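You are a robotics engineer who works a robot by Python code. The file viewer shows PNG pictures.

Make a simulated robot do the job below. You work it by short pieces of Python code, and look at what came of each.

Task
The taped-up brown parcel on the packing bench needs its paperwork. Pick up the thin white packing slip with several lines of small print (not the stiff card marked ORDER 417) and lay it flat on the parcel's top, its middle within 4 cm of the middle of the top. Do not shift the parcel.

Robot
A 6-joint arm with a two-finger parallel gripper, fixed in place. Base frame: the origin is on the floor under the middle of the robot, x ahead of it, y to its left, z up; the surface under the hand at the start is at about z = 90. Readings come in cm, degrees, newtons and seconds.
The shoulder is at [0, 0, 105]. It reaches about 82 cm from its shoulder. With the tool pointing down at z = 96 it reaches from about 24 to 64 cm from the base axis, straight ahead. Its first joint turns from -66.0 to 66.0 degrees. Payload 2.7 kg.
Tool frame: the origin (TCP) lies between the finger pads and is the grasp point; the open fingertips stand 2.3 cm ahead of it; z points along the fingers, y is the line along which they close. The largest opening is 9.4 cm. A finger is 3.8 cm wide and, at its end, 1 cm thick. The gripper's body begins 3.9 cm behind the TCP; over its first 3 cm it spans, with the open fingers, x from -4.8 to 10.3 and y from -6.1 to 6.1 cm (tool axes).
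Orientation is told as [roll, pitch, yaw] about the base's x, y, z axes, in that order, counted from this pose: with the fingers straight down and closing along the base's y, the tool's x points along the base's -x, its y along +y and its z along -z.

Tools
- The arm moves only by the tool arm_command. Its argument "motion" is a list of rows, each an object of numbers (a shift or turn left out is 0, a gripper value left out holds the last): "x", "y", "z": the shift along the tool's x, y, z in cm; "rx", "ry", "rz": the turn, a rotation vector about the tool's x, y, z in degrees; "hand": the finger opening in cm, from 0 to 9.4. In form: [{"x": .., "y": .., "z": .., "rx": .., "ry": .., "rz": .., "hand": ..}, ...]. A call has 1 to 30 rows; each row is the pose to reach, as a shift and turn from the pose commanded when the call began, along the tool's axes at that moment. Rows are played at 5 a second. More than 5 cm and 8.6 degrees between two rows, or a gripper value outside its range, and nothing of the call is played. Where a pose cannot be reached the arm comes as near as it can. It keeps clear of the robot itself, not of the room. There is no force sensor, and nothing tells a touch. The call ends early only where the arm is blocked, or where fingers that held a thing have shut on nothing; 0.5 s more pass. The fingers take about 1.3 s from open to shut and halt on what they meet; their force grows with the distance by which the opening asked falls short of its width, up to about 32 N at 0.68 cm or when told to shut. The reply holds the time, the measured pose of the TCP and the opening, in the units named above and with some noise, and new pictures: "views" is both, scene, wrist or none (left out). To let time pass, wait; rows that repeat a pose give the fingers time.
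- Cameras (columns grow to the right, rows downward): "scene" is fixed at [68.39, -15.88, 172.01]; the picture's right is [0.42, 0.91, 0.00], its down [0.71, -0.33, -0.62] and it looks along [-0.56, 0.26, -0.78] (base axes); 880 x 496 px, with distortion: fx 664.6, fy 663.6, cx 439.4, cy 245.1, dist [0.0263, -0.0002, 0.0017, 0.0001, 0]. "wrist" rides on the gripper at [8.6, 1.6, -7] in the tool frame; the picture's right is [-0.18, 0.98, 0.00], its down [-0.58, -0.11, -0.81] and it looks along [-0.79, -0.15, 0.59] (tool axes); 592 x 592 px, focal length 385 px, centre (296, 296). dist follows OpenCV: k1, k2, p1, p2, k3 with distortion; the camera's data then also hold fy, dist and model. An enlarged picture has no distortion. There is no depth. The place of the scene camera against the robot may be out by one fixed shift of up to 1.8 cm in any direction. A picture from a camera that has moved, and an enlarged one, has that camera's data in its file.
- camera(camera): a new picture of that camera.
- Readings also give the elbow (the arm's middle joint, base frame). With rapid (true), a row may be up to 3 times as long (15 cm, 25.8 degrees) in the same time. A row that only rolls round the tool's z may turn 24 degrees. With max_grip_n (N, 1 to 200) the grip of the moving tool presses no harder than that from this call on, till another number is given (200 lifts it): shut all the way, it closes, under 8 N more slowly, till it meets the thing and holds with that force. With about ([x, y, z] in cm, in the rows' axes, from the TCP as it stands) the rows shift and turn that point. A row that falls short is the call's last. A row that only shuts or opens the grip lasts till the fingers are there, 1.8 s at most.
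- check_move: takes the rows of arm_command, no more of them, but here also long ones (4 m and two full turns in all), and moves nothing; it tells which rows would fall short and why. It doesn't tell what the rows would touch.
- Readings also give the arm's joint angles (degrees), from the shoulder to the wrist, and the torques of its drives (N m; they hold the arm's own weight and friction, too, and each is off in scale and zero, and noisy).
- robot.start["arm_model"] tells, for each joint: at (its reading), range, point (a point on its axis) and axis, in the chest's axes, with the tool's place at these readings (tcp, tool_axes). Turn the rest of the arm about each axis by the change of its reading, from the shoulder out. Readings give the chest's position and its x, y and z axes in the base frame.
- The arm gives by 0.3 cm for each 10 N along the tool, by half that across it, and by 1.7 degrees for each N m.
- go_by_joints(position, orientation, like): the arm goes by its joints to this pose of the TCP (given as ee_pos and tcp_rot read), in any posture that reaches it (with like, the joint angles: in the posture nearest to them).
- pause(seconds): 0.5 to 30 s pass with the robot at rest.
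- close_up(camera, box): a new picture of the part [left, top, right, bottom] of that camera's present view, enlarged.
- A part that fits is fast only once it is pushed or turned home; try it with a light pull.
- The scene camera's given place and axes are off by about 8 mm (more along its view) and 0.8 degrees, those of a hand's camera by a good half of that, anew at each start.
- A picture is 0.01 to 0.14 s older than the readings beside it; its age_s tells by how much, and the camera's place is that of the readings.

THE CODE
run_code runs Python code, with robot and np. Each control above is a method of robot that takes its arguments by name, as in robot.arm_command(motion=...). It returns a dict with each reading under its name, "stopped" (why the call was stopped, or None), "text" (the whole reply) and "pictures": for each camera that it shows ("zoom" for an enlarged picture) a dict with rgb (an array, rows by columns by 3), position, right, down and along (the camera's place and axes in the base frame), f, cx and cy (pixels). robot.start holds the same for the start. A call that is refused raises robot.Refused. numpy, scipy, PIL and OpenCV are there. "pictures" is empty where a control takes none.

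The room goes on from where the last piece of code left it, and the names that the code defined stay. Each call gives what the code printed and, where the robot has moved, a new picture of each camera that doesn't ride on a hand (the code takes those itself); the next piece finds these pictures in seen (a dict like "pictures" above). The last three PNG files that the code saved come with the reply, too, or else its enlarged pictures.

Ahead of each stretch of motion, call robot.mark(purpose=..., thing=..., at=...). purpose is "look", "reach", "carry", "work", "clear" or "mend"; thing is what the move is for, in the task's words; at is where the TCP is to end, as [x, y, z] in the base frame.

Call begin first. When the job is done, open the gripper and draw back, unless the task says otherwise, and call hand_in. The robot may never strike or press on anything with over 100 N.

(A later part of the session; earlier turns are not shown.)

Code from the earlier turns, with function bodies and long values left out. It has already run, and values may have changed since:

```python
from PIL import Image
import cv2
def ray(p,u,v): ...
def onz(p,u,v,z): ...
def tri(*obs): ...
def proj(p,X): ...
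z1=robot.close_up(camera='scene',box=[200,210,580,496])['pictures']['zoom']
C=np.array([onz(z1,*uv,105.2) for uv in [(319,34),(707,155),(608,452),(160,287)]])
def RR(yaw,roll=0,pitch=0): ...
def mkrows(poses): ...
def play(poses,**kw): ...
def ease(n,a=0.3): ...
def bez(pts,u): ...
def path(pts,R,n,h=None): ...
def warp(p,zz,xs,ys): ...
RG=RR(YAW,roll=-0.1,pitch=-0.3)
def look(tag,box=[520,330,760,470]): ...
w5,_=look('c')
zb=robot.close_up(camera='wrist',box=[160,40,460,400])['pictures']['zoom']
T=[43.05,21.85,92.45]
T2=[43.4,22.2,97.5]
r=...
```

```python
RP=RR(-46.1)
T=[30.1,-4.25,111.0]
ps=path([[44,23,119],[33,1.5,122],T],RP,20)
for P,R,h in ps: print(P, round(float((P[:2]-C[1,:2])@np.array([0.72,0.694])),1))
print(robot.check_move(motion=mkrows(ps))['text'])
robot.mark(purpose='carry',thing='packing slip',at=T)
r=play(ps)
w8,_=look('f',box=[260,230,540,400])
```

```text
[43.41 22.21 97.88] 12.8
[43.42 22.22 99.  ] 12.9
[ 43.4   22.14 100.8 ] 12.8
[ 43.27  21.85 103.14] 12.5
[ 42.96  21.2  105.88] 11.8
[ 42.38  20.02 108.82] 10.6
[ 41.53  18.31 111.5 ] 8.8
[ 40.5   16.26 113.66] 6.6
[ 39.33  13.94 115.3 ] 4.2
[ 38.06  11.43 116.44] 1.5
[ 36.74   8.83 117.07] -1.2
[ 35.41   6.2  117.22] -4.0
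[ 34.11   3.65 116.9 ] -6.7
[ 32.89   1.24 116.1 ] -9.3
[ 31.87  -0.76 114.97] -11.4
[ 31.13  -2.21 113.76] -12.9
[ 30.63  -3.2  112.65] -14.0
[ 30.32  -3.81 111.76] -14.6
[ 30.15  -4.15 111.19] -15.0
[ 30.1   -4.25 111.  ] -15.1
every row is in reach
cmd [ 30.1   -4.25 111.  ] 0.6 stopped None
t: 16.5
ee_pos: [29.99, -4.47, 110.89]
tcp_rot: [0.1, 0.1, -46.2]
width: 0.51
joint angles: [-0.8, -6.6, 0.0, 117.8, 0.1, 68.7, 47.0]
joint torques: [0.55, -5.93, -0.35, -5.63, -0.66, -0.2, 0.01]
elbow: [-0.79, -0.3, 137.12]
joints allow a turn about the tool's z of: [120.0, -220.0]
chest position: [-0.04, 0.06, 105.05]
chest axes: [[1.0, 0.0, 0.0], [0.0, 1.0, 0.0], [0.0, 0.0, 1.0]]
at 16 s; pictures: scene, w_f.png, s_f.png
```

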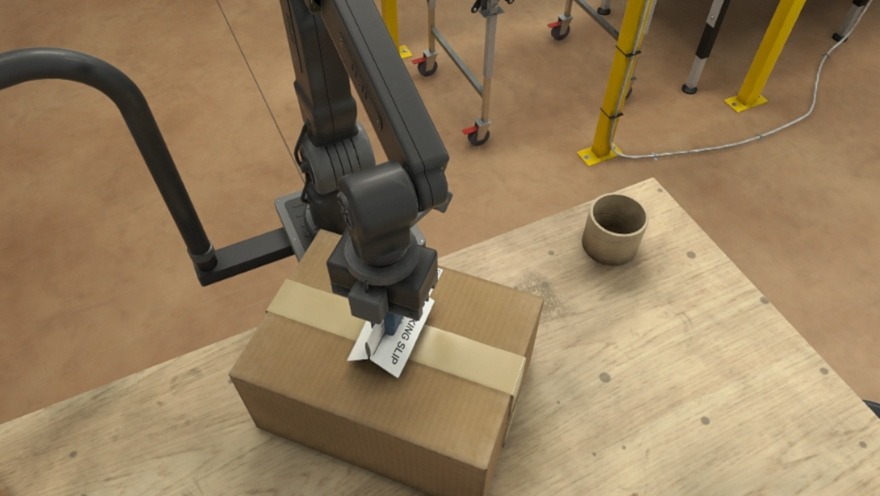

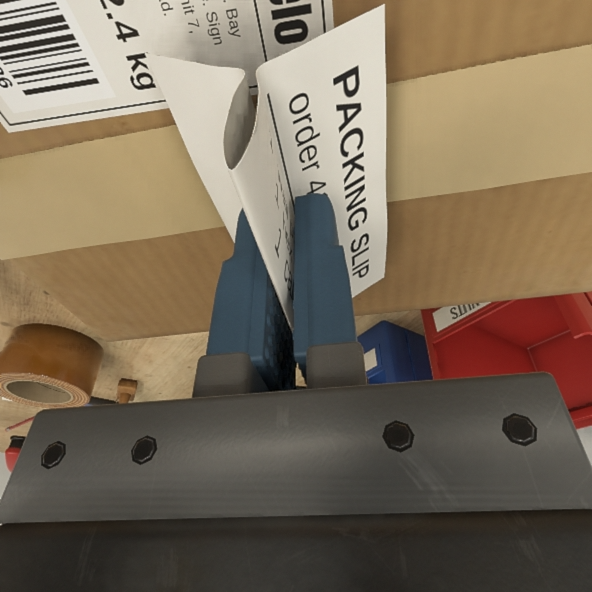

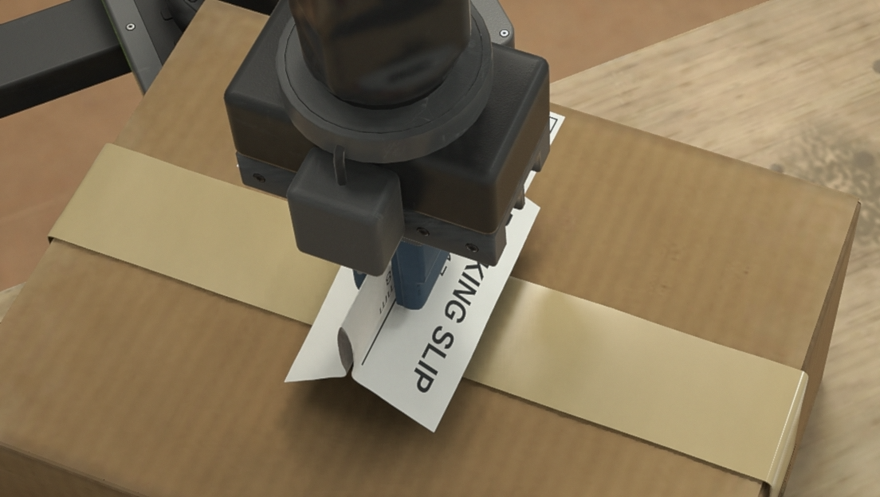

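```python
print(tri((w8,8,132),(z1,336,135)))
nn=np.array([0.694,-0.72,0])
for zz in [104.8,105.1,105.4]:
    a=onz(w8,450,72,zz);b=onz(w8,450,192,zz);c=onz(w8,450,305,zz)
    print(zz,(b-a)@nn,(c-(a+b)/2)@nn,((a+b)/2-np.array(r['ee_pos']))@nn)
print((onz(z1,655,323,105.2)-onz(z1,676,257,105.2))@nn)
T=[30.15,-4.15,108.0]
robot.mark(purpose='carry',thing='packing slip',at=T)
r=play(path([T],RP,6))
w9,_=look('g',box=[260,230,540,400])
```

```text
(array([ 20.84,  -8.48, 105.28]), [0.11, 0.11])
104.8 4.938008173439306 11.074335752086307 0.08586760909575694
105.1 4.8244907441648435 10.819753321003867 -0.12006222099839535
105.4 4.710973314890374 10.565170889921411 -0.32599205109256063
4.916997003984913
cmd [ 30.15  -4.15 108.  ] 0.6 stopped None
t: 17.9
ee_pos: [30.29, -4.3, 108.03]
tcp_rot: [0.1, 0.0, -46.3]
width: 0.51
joint angles: [-1.3, -4.6, 0.0, 121.5, 0.1, 63.1, 47.5]
joint torques: [0.19, -5.8, -0.42, -5.55, -0.6, -0.14, 0.04]
elbow: [0.31, -0.02, 137.0]
joints allow a turn about the tool's z of: [120.0, -220.0]
chest position: [-0.04, 0.06, 105.05]
chest axes: [[1.0, 0.0, 0.0], [0.0, 1.0, 0.0], [0.0, 0.0, 1.0]]
at 18 s; pictures: scene, w_g.png, s_g.png
```

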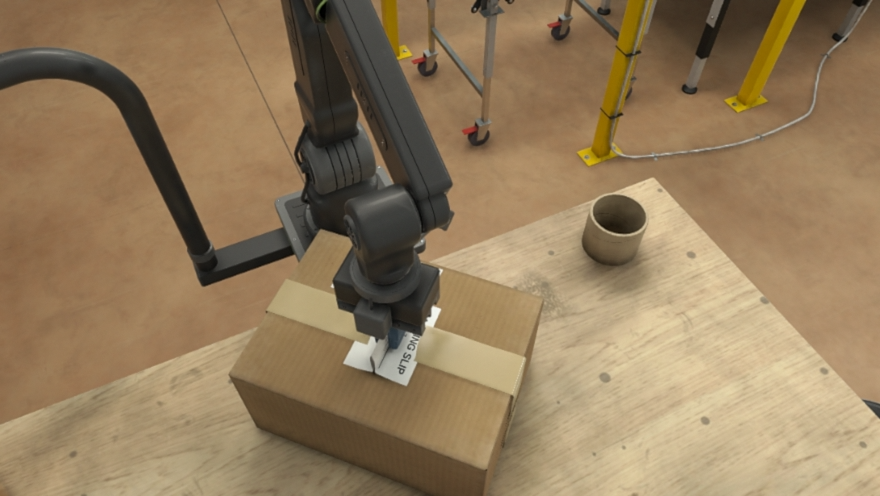

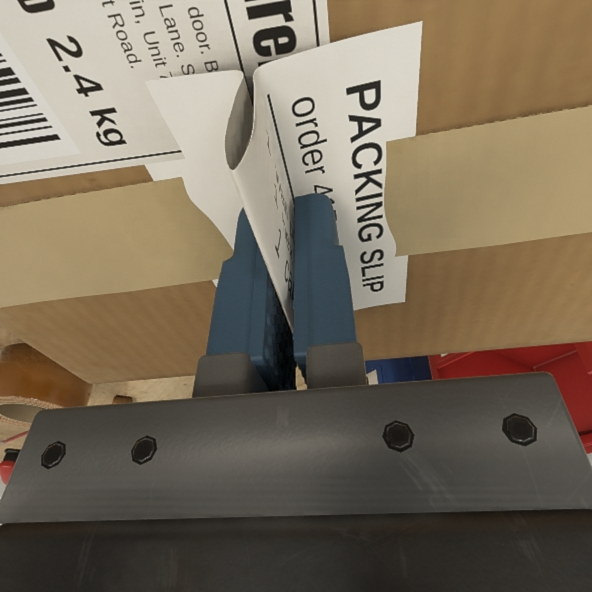

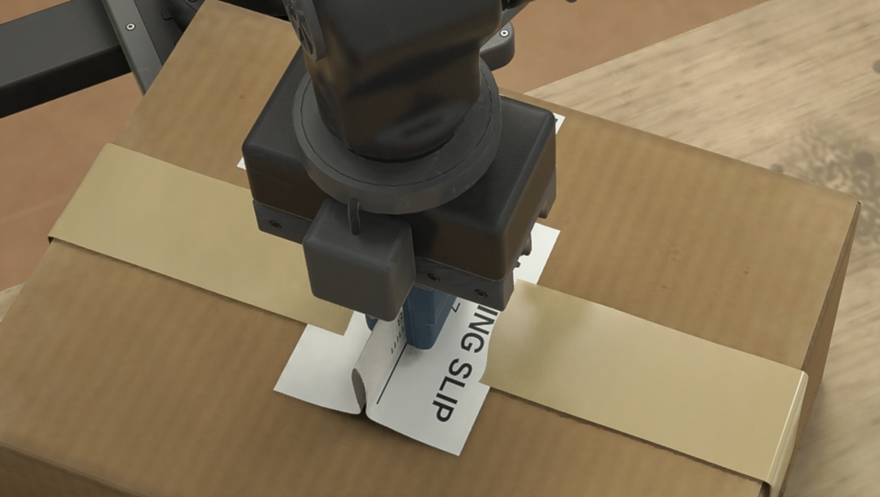

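```python
print(tri((w8,139,72),(w9,108,128)),tri((w8,128,28),(w9,82,83)))
for zz in [104.8,105.1,105.4]:
    a=onz(w9,422,21,zz);b=onz(w9,405,302,zz);print(zz,np.linalg.norm(a-b))
print('bench ref',np.linalg.norm(onz(w5,441.5,33,90.15)-onz(w5,413,314,90.15)),w5['position'],w9['position'])
T=[30.15,-4.15,107.35]
robot.mark(purpose='carry',thing='packing slip',at=T)
r=play(path([T],RP,3))
w10,_=look('h',box=[260,230,540,400])
zb=robot.close_up(camera='wrist',box=[180,100,420,340])['pictures']['zoom'];Image.fromarray(zb['rgb']).save('z2.png')
```

```text
(array([ 24.16,  -4.  , 105.44]), [0.13, 0.13]) (array([ 23.64,  -2.58, 106.3 ]), [0.07, 0.07])
104.8 11.035626407904978
105.1 10.705876614840095
105.4 10.376126821775191
bench ref 10.629195570694035 [43.77 30.7  99.19] [ 25.37   3.18 114.84]
cmd [ 30.15  -4.15 107.35] 0.6 stopped None
t: 18.9
ee_pos: [30.02, -4.1, 107.44]
tcp_rot: [0.1, 0.0, -46.2]
width: 0.51
joint angles: [-1.3, -4.3, 0.0, 122.3, 0.1, 62.0, 47.5]
joint torques: [0.1, -5.84, -0.49, -4.74, -0.5, -0.15, 0.07]
elbow: [0.59, -0.03, 136.91]
joints allow a turn about the tool's z of: [120.0, -220.0]
chest position: [-0.04, 0.06, 105.05]
chest axes: [[1.0, 0.0, 0.0], [0.0, 1.0, 0.0], [0.0, 0.0, 1.0]]
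at 19 s; pictures: scene, w_h.png, s_h.png, z2.png
```

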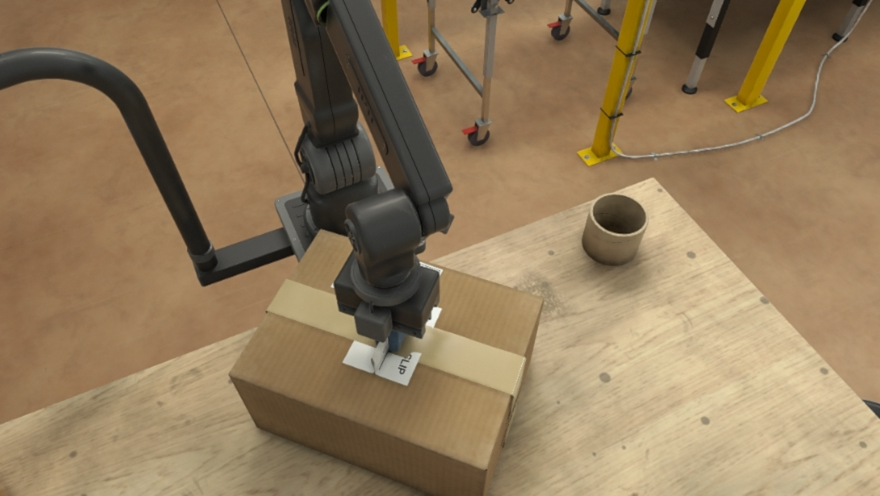

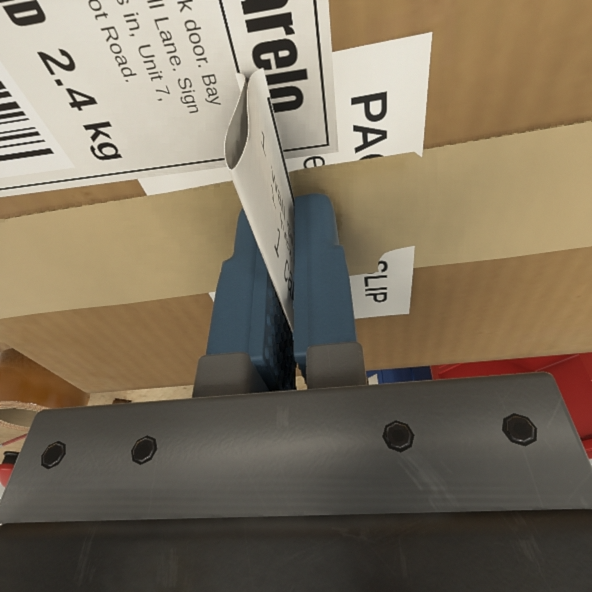

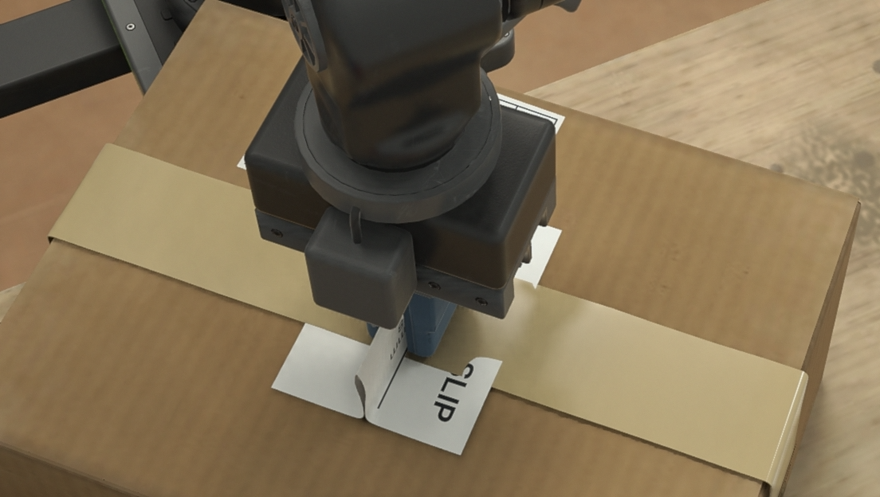

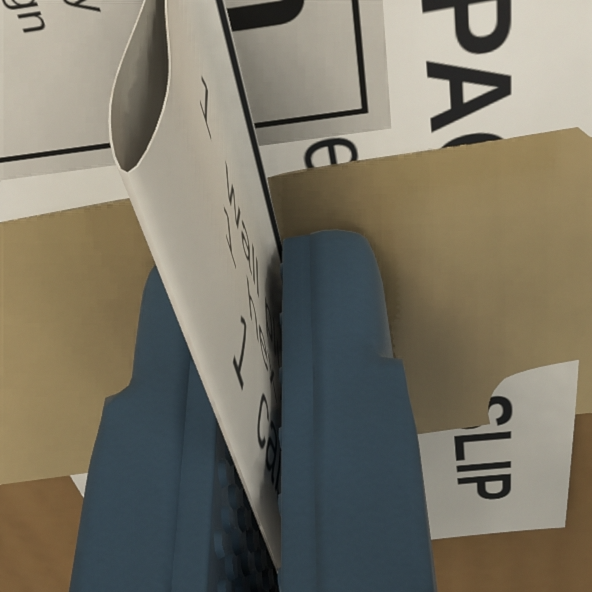

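```python
T=[30.15,-4.15,107.2]
robot.mark(purpose='work',thing='packing slip',at=T)
r=play([(T,RP,None),(T,RP,8.3)])
w11,_=look('i',box=[260,230,540,400])
```

```text
cmd [ 30.15  -4.15 107.2 ] 8.3 stopped None
t: 20.4
ee_pos: [30.28, -4.14, 107.37]
tcp_rot: [0.0, -0.2, -46.1]
width: 8.32
joint angles: [-1.5, -4.1, 0.0, 122.1, -0.1, 61.9, 47.7]
joint torques: [0.61, -4.29, -0.52, -4.01, -0.46, 0.04, 0.05]
elbow: [0.49, 0.02, 136.87]
joints allow a turn about the tool's z of: [120.0, -220.0]
chest position: [-0.04, 0.06, 105.05]
chest axes: [[1.0, 0.0, 0.0], [0.0, 1.0, 0.0], [0.0, 0.0, 1.0]]
at 20 s; pictures: scene, w_i.png, s_i.png
```

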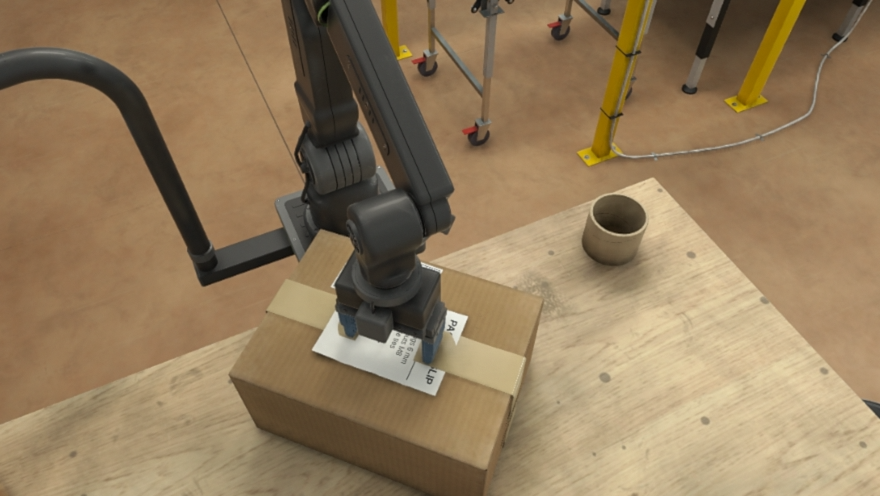

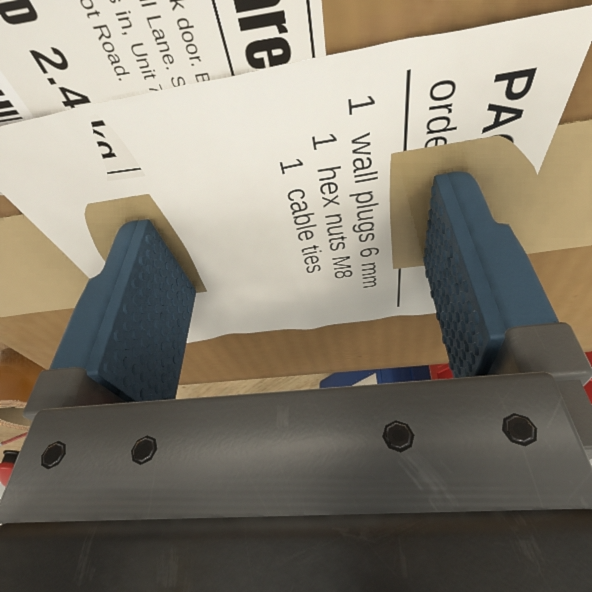

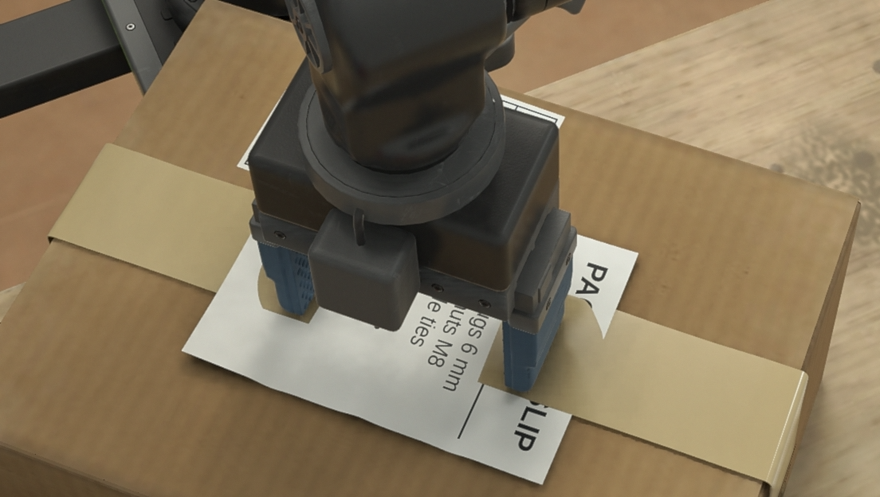

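```python
T=[29.5,-3.5,121.0]
robot.mark(purpose='clear',thing='packing slip',at=T)
ps=path([[30.15,-4.15,111],T],RP,9)
ps=[(P,R,(9.4 if P[2]>109.5 else None)) for P,R,h in ps]
r=play(ps)
w12,zf=look('j',box=[280,270,500,410])
zg=robot.close_up(camera='scene',box=[200,210,580,496])['pictures']['zoom'];Image.fromarray(zg['rgb']).save('z2.png')
```

```text
cmd [ 29.5  -3.5 121. ] 9.4 stopped None
t: 22.7
ee_pos: [29.46, -3.47, 121.15]
tcp_rot: [0.0, -0.2, -46.1]
width: 9.41
joint angles: [-2.8, -10.3, 0.0, 103.2, 0.0, 87.1, 49.1]
joint torques: [0.41, -4.8, -0.42, -6.07, -0.63, -0.11, 0.01]
elbow: [-2.92, -0.1, 137.13]
joints allow a turn about the tool's z of: [120.0, -220.0]
chest position: [-0.04, 0.06, 105.05]
chest axes: [[1.0, 0.0, 0.0], [0.0, 1.0, 0.0], [0.0, 0.0, 1.0]]
at 23 s; pictures: scene, w_j.png, s_j.png, z2.png
```

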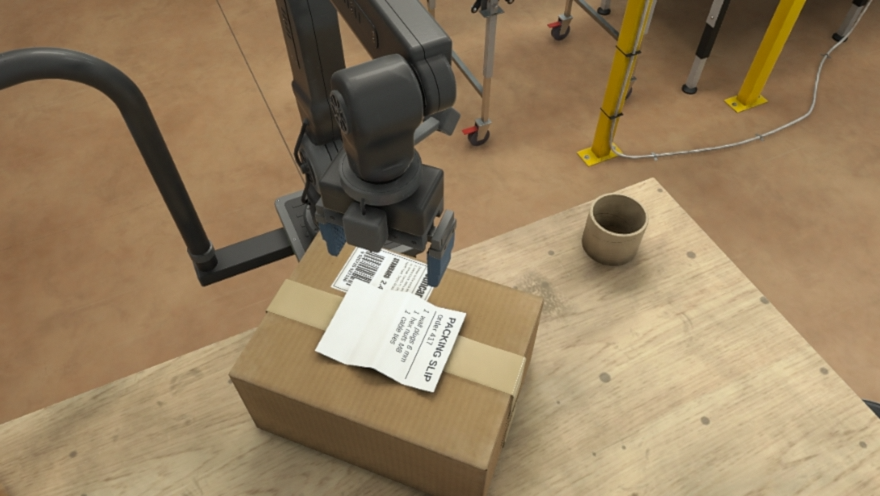

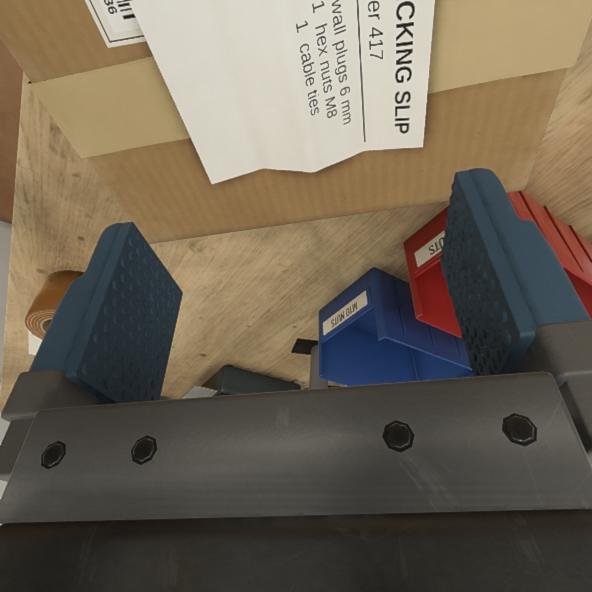

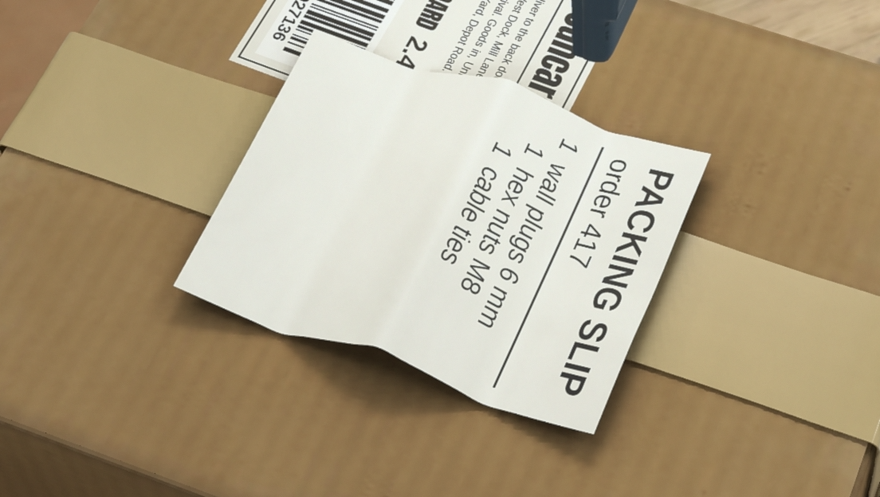

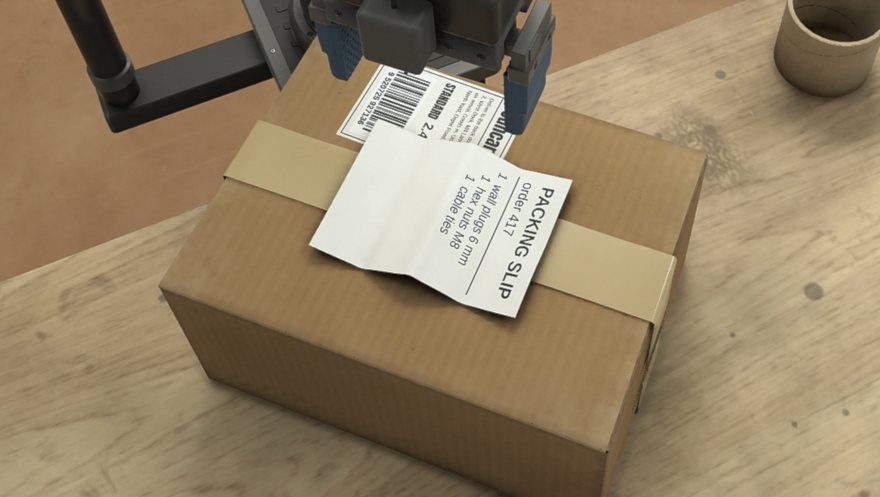

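```python
zw=robot.close_up(camera='wrist',box=[190,30,450,290])['pictures']['zoom'];Image.fromarray(zw['rgb']).save('z2.png')
P=[]
for a,b in [((174,286),(212,184)),((284,333),(264,169)),((377,346),(316,172)),((484,405),(368,150)),((594,434),(423,147))]:
    X,e=tri((zf,*a),(w12,*b));P.append(X);print(X,e)
P=np.array(P);print(np.linalg.norm(np.diff(P,axis=0),axis=1))
print('tape ref',tri((z1,224,177),(w12,86,158)),tri((z1,655,323),(w12,573,65)))
cs=np.array([onz(zf,*uv,105.8) for uv in [(174,286),(594,434),(711,154),(316,30)]]);print(cs.mean(0),C.mean(0))
```

```text
[ 28.88 -13.05 106.16] [0.15, 0.15]
[ 31.49 -10.46 105.47] [0.21, 0.21]
[ 33.93  -8.07 106.78] [0.11, 0.11]
[ 36.44  -5.67 105.32] [0.14, 0.14]
[ 38.95  -3.24 105.89] [0.28, 0.28]
[3.74 3.66 3.77 3.54]
tape ref (array([ 21.1 , -16.49, 105.32]), [0.02, 0.02]) (array([ 42.63,   4.55, 105.01]), [0.4, 0.4])
[ 30.18  -4.14 105.8 ] [ 30.25  -4.08 105.2 ]
at 23 s; pictures: z2.png
```

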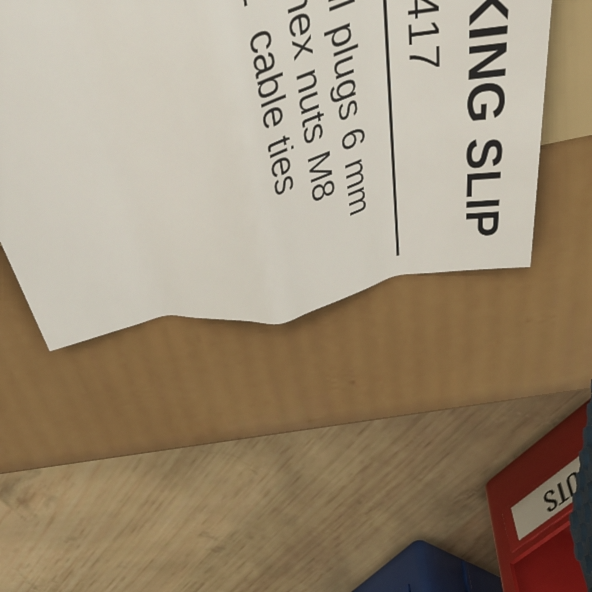

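```python
M=np.array([30.17,-4.15,0]);Z=np.array([0,0,1.])
A=M-2.9*nn+107.15*Z;B=M+2.9*nn+107.15*Z
robot.mark(purpose='work',thing='packing slip',at=A.tolist())
ps=path([A+6*Z,A+1.6*Z],RP,9,h=0.0)[:-1]+[(A+1.2*Z,RP,0.0),(A+0.5*Z,RP,0.0),(A,RP,0.0)]
r=play(ps)
w13,_=look('k',box=[280,270,500,410])
```

```text
cmd [ 28.16  -2.06 107.15] 0.0 stopped None
t: 25.2
ee_pos: [28.36, -1.91, 107.38]
tcp_rot: [-0.1, -0.2, -46.1]
width: 0.01
joint angles: [-6.0, -7.9, 0.0, 125.8, -0.2, 62.1, 52.3]
joint torques: [-0.67, -2.88, -0.47, -3.44, 0.21, -0.51, 0.07]
elbow: [-1.67, -0.1, 137.03]
joints allow a turn about the tool's z of: [120.0, -220.0]
chest position: [-0.05, 0.05, 105.05]
chest axes: [[1.0, 0.0, 0.0001], [0.0, 1.0, 0.0001], [-0.0001, -0.0001, 1.0]]
at 25 s; pictures: scene, w_k.png, s_k.png
```

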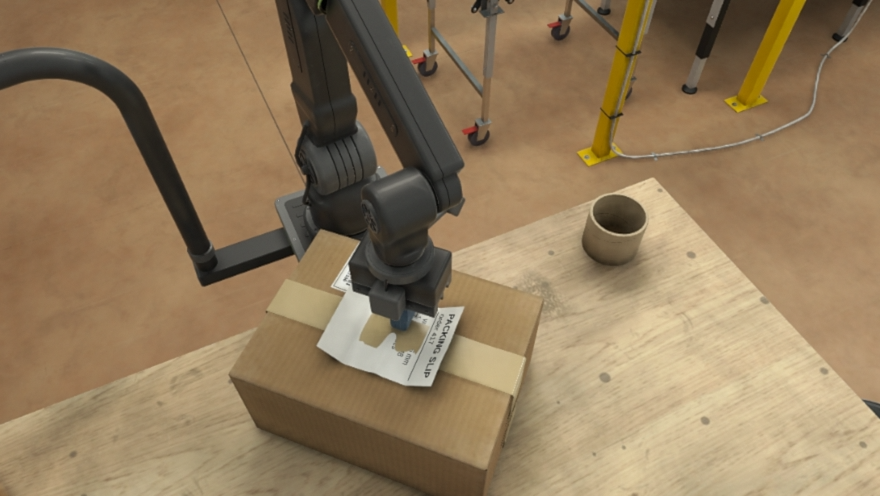

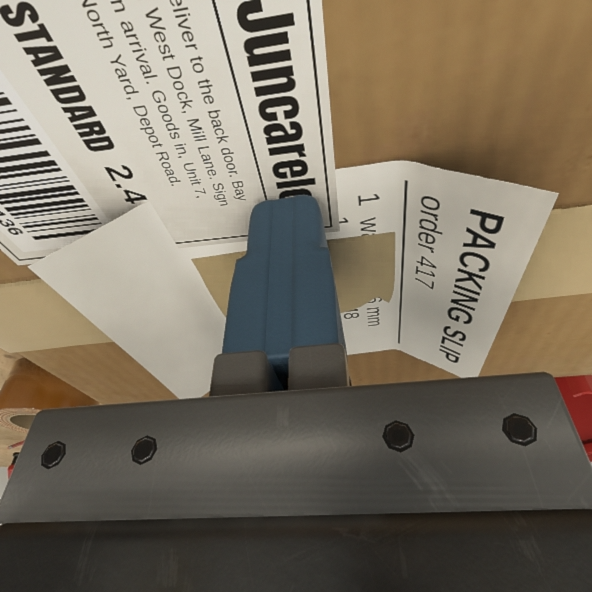

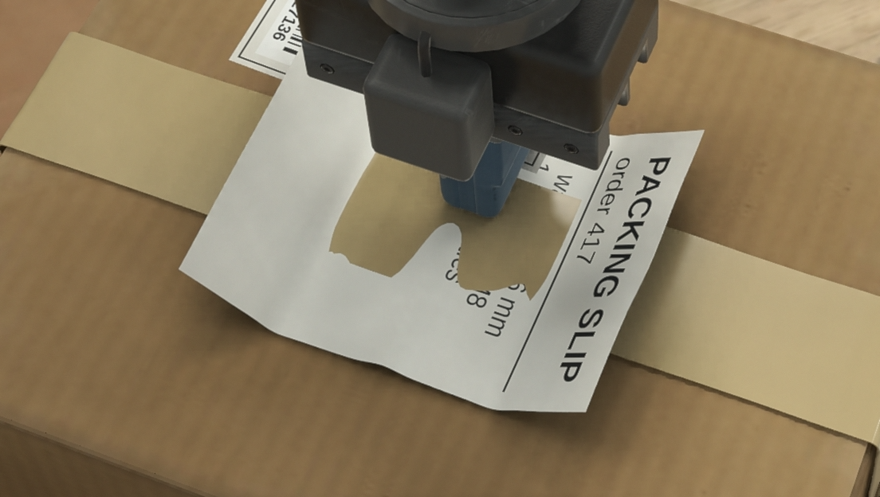

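```python
robot.mark(purpose='work',thing='packing slip',at=B.tolist())
ps=[(A+0.6*Z,RP,None),(A+1.7*Z+0.2*nn,RP,None),(A+2.4*Z+1.6*nn,RP,None),(B+2.4*Z-1.6*nn,RP,None),(B+1.7*Z-0.2*nn,RP,None),(B+0.7*Z,RP,None),(B,RP,None)]
r=play(ps)
w14,_=look('l',box=[280,270,500,410])
T=M+111*Z
robot.mark(purpose='clear',thing='packing slip',at=T.tolist())
r=play([(B+0.6*Z,RP,None),(B+1.8*Z,RP,None),(B+2.9*Z-0.7*nn,RP,6.5),(B+3.6*Z-2.0*nn,RP,6.5),(T,RP,6.5)])
w15,zf2=look('m',box=[280,270,500,410])
```

```text
cmd [ 32.18  -6.24 107.15] 0.0 stopped None
t: 26.8
ee_pos: [32.21, -6.12, 107.44]
tcp_rot: [-0.1, -0.1, -46.1]
width: 0.01
joint angles: [2.2, -0.1, 0.0, 117.8, -0.1, 62.2, 44.0]
joint torques: [0.75, -4.54, -0.41, -4.66, -0.39, -0.26, -0.02]
elbow: [2.87, -0.01, 137.22]
joints allow a turn about the tool's z of: [120.0, -210.0]
chest position: [-0.04, 0.06, 105.05]
chest axes: [[1.0, 0.0, 0.0001], [0.0, 1.0, 0.0], [-0.0001, 0.0, 1.0]]
cmd [ 30.17  -4.15 111.  ] 6.5 stopped None
t: 28.3
ee_pos: [30.13, -4.16, 110.77]
tcp_rot: [-0.1, -0.3, -46.1]
width: 6.46
joint angles: [-1.4, -6.5, 0.0, 118.0, -0.2, 68.5, 47.7]
joint torques: [0.68, -5.38, -0.59, -6.13, -0.51, 0.02, -0.02]
elbow: [-0.6, -0.16, 137.3]
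joints allow a turn about the tool's z of: [120.0, -220.0]
chest position: [-0.04, 0.06, 105.05]
chest axes: [[1.0, 0.0, 0.0], [0.0, 1.0, 0.0], [0.0, 0.0, 1.0]]
at 28 s; pictures: scene, s_l.png, w_m.png, s_m.png
```

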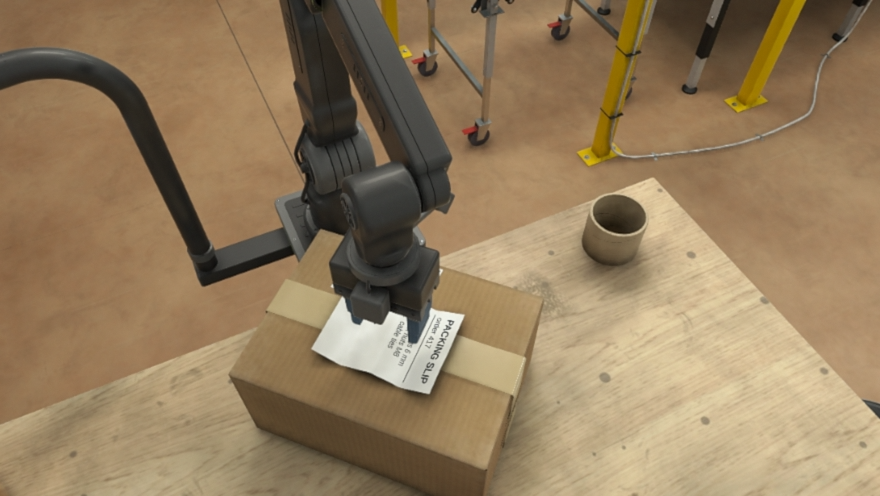

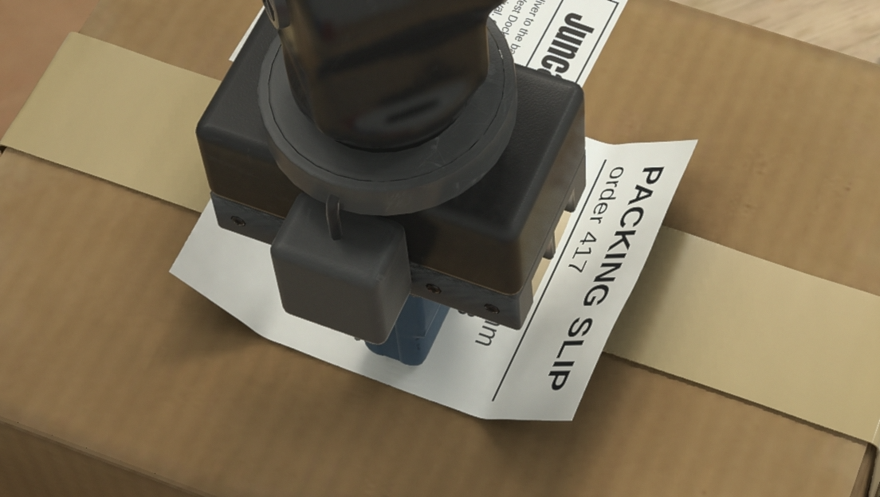

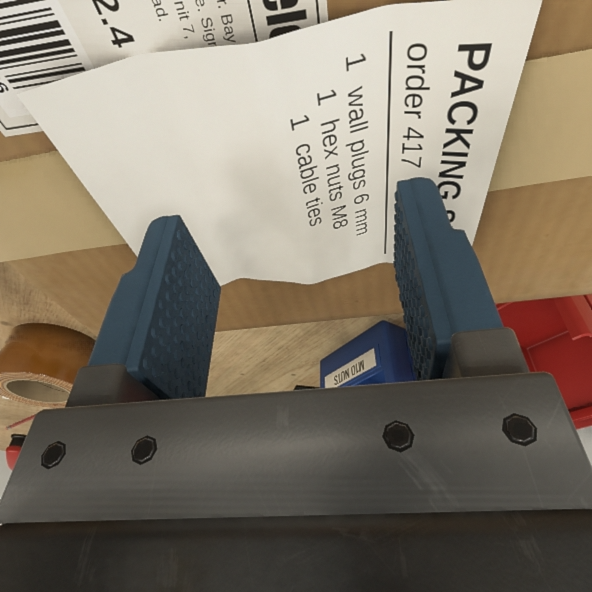

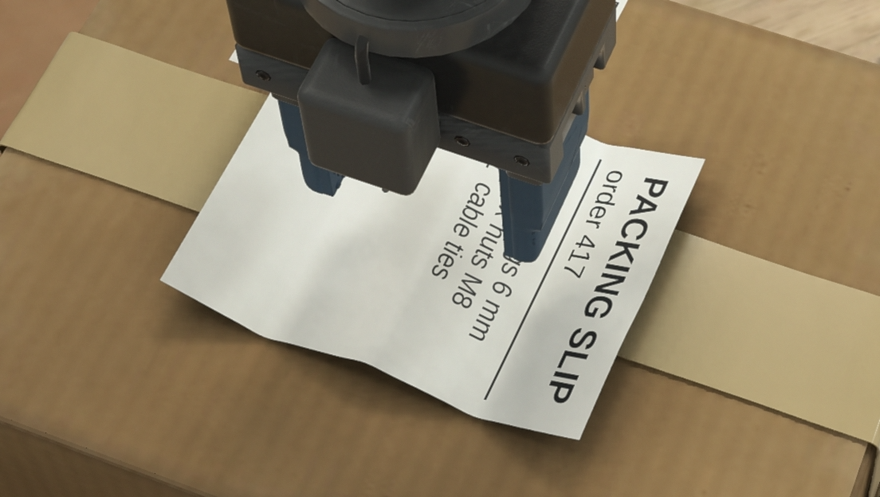

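```python
def prof(p,uvs):
    a=onz(p,*uvs[1],105.2);b=onz(p,*uvs[3],105.2);e=(b-a)/np.linalg.norm(b-a);n=np.array([e[1],-e[0],0]);out=[]
    for uv in uvs:
        o,d=ray(p,*uv);X=o+d*((a-o)@n)/(d@n);out.append([(X-M)@e,X[2]-105.2])
    return np.array(out).T, np.degrees(np.arctan2(e[1],e[0]))
print(prof(zf,[(174,286),(284,333),(377,346),(484,405),(594,434)]))
print(prof(zf2,[(160,280),(267,337),(368,363),(474,416),(580,439)]))
for a,b in [((267,337),(243,278)),((368,363),(312,283)),((474,416),(386,263)),((705,159),(543,-2))]:
    print(tri((zf2,*a),(w15,*b)))
zz_=robot.close_up(camera='scene',box=[300,325,447,408])['pictures']['zoom'];Image.fromarray(zz_['rgb']).save('z2.png')
```

```text
(array([[-7.1 , -3.29,  0.06,  3.57,  7.24],
       [ 0.53, -0.  ,  1.43,  0.  ,  0.73]]), np.float64(43.86197214528841))
(array([[-7.25, -3.62, -0.01,  3.54,  7.1 ],
       [ 1.17,  0.  ,  0.89, -0.  ,  1.21]]), np.float64(42.80879947967293))
(array([ 31.49, -10.94, 105.57]), [0.14, 0.14])
(array([ 34.07,  -8.51, 106.36]), [0.17, 0.17])
(array([ 36.75,  -6.13, 105.56]), [0.14, 0.14])
(array([ 32.1 ,   3.93, 106.68]), [0.23, 0.23])
at 28 s; pictures: z2.png
```

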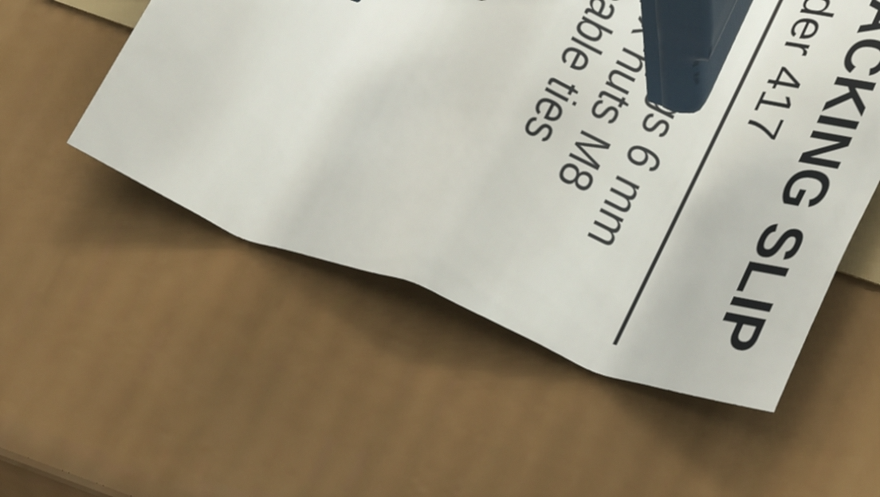

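```python
ee=np.array([0.7206,0.6934,0])
for uv in [(243,278),(386,263),(135,52),(384,4)]:
    X=onz(w15,*uv,105.2);print(uv,round((X-M)@ee+0.15,2),round((X-M)@nn-0.5,2))
for uv in [(267,337),(474,416),(604,145)]:
    X=onz(zf2,*uv,105.2);print(uv,round((X-M)@ee,2),round((X-M)@nn,2))
```

```text
(243, 278) -3.92 5.8
(386, 263) 3.44 5.98
(135, 52) -3.9 -5.15
(384, 4) 3.4 -4.97
(267, 337) -3.73 5.67
(474, 416) 3.43 5.81
(604, 145) 3.57 -4.83
at 28 s; pictures: none, as the robot has not moved
```

```python
M2=M-0.2*ee+0.45*nn
A=M2-3.0*nn+107.15*Z;B=M2+3.0*nn+107.15*Z
robot.mark(purpose='work',thing='packing slip',at=B.tolist())
r=play([(B+3.5*Z-2.4*nn,RP,None),(B+2.8*Z-1.1*nn,RP,None),(B+1.7*Z-0.1*nn,RP,None),(B+0.7*Z,RP,None),(B,RP,None)])
_,za=look('n',box=[280,270,500,410])
robot.mark(purpose='work',thing='packing slip',at=A.tolist())
r=play([(B+0.6*Z,RP,None),(B+1.6*Z-0.2*nn,RP,None),(B+2.1*Z-1.6*nn,RP,None),(A+2.1*Z+1.6*nn,RP,None),(A+1.6*Z+0.2*nn,RP,None),(A+0.7*Z,RP,None),(A,RP,None)])
_,zb=look('o',box=[280,270,500,410])
T=np.array([29.0,-3.0,123.0])
robot.mark(purpose='clear',thing='packing slip',at=T.tolist())
ps=path([A+4*Z,T],RP,9)
r=play([(P,R,(9.4 if P[2]>110.5 else None)) for P,R,h in ps])
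Image.fromarray(np.vstack([za['rgb'],zb['rgb']])).save('z2.png')
w16,zf3=look('p',box=[280,270,500,410])
```

```text
cmd [ 32.42  -6.77 107.15] 6.5 stopped None
t: 29.7
ee_pos: [32.59, -6.82, 107.32]
tcp_rot: [0.0, -0.2, -46.1]
width: 6.46
joint angles: [3.3, 0.6, 0.0, 117.1, -0.1, 62.2, 42.9]
joint torques: [0.65, -3.52, -0.49, -4.03, -0.32, -0.38, 0.02]
elbow: [3.2, 0.09, 136.99]
joints allow a turn about the tool's z of: [130.0, -210.0]
chest position: [-0.05, 0.06, 105.05]
chest axes: [[1.0, 0.0, 0.0001], [0.0, 1.0, 0.0], [-0.0001, 0.0, 1.0]]
cmd [ 28.26  -2.45 107.15] 6.5 stopped None
t: 31.4
ee_pos: [28.21, -2.53, 107.36]
tcp_rot: [0.0, -0.2, -46.1]
width: 6.46
joint angles: [-5.0, -8.1, 0.0, 126.0, -0.1, 62.0, 51.3]
joint torques: [0.95, -1.56, -0.54, -3.74, -0.38, -0.74, -0.01]
elbow: [-1.52, -0.09, 137.24]
joints allow a turn about the tool's z of: [120.0, -220.0]
chest position: [-0.06, 0.06, 105.05]
chest axes: [[1.0, 0.0, 0.0001], [0.0, 1.0, 0.0], [-0.0001, 0.0, 1.0]]
cmd [ 29.  -3. 123.] 9.4 stopped None
t: 33.5
ee_pos: [28.86, -2.78, 122.96]
tcp_rot: [-0.1, -0.1, -46.1]
width: 9.38
joint angles: [-4.1, -10.8, 0.0, 100.2, -0.1, 90.7, 50.4]
joint torques: [0.3, -5.0, -0.5, -6.22, -0.66, 0.0, 0.04]
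elbow: [-3.0, -0.16, 137.15]
joints allow a turn about the tool's z of: [120.0, -220.0]
chest position: [-0.04, 0.06, 105.05]
chest axes: [[1.0, 0.0, 0.0], [0.0, 1.0, 0.0], [0.0, 0.0, 1.0]]
at 34 s; pictures: scene, z2.png, w_p.png, s_p.png
```

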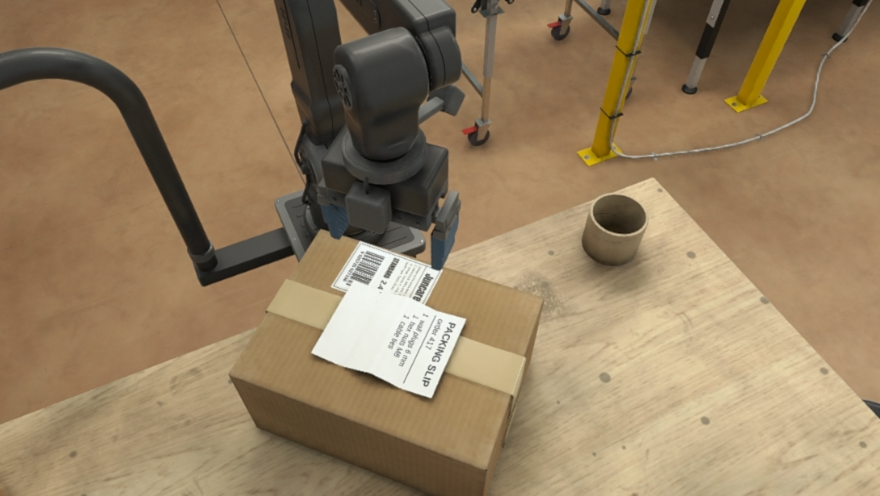

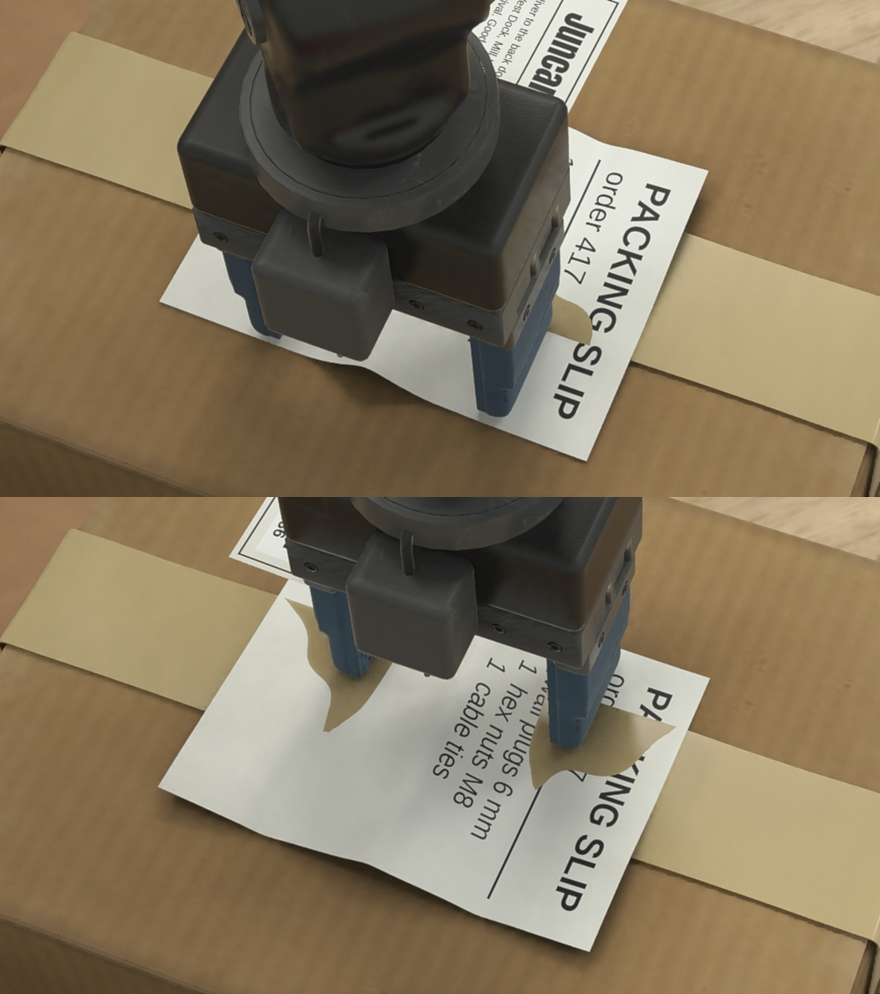

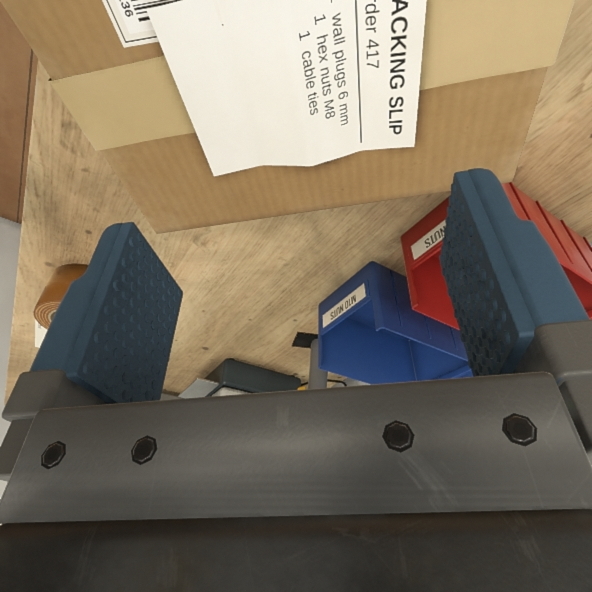

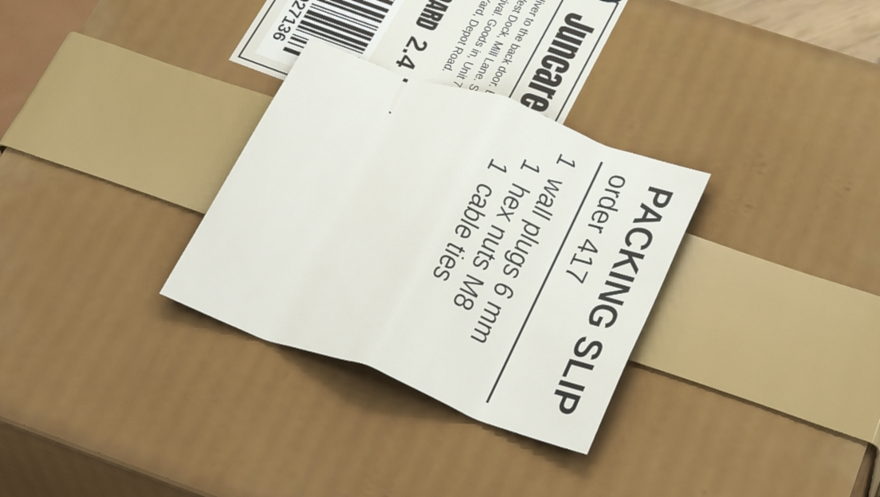

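```python
print(prof(zf3,[(160,293),(268,339),(368,364),(477,419),(587,454)]))
cs=np.array([onz(zf3,*uv,105.6) for uv in [(160,293),(587,454),(711,174),(308,39)]]);print(cs.mean(0),C.mean(0),np.linalg.norm((cs.mean(0)-C.mean(0))[:2]))
zg=robot.close_up(camera='scene',box=[200,210,580,496])['pictures']['zoom']
for (u,v) in [(707,155),(608,452),(160,287)]:
    a=z1['rgb'][v-25:v+25,u-25:u+25];b=zg['rgb'][v-35:v+35,u-35:u+35]
    m=cv2.matchTemplate(b,a,cv2.TM_CCOEFF_NORMED);print(np.array(np.unravel_index(m.argmax(),m.shape))-10,m.max())
Image.fromarray(zg['rgb']).save('z2.png')
```

```text
(array([[-7.37, -3.56,  0.03,  3.67,  7.35],
       [ 0.34,  0.  ,  0.94,  0.  ,  0.5 ]]), np.float64(42.760561621448666))
[ 30.44  -4.53 105.6 ] [ 30.25  -4.08 105.2 ] 0.4817519332619072
[0 0] 0.9906906
[0 0] 0.99648714
[0 0] 0.99183714
at 34 s; pictures: z2.png
```

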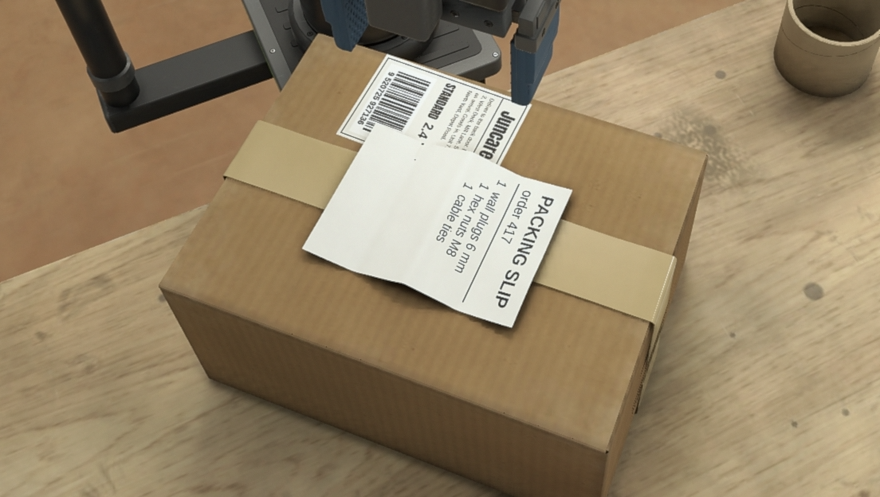

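Request:
hand_in()

```text
Handed in.
```

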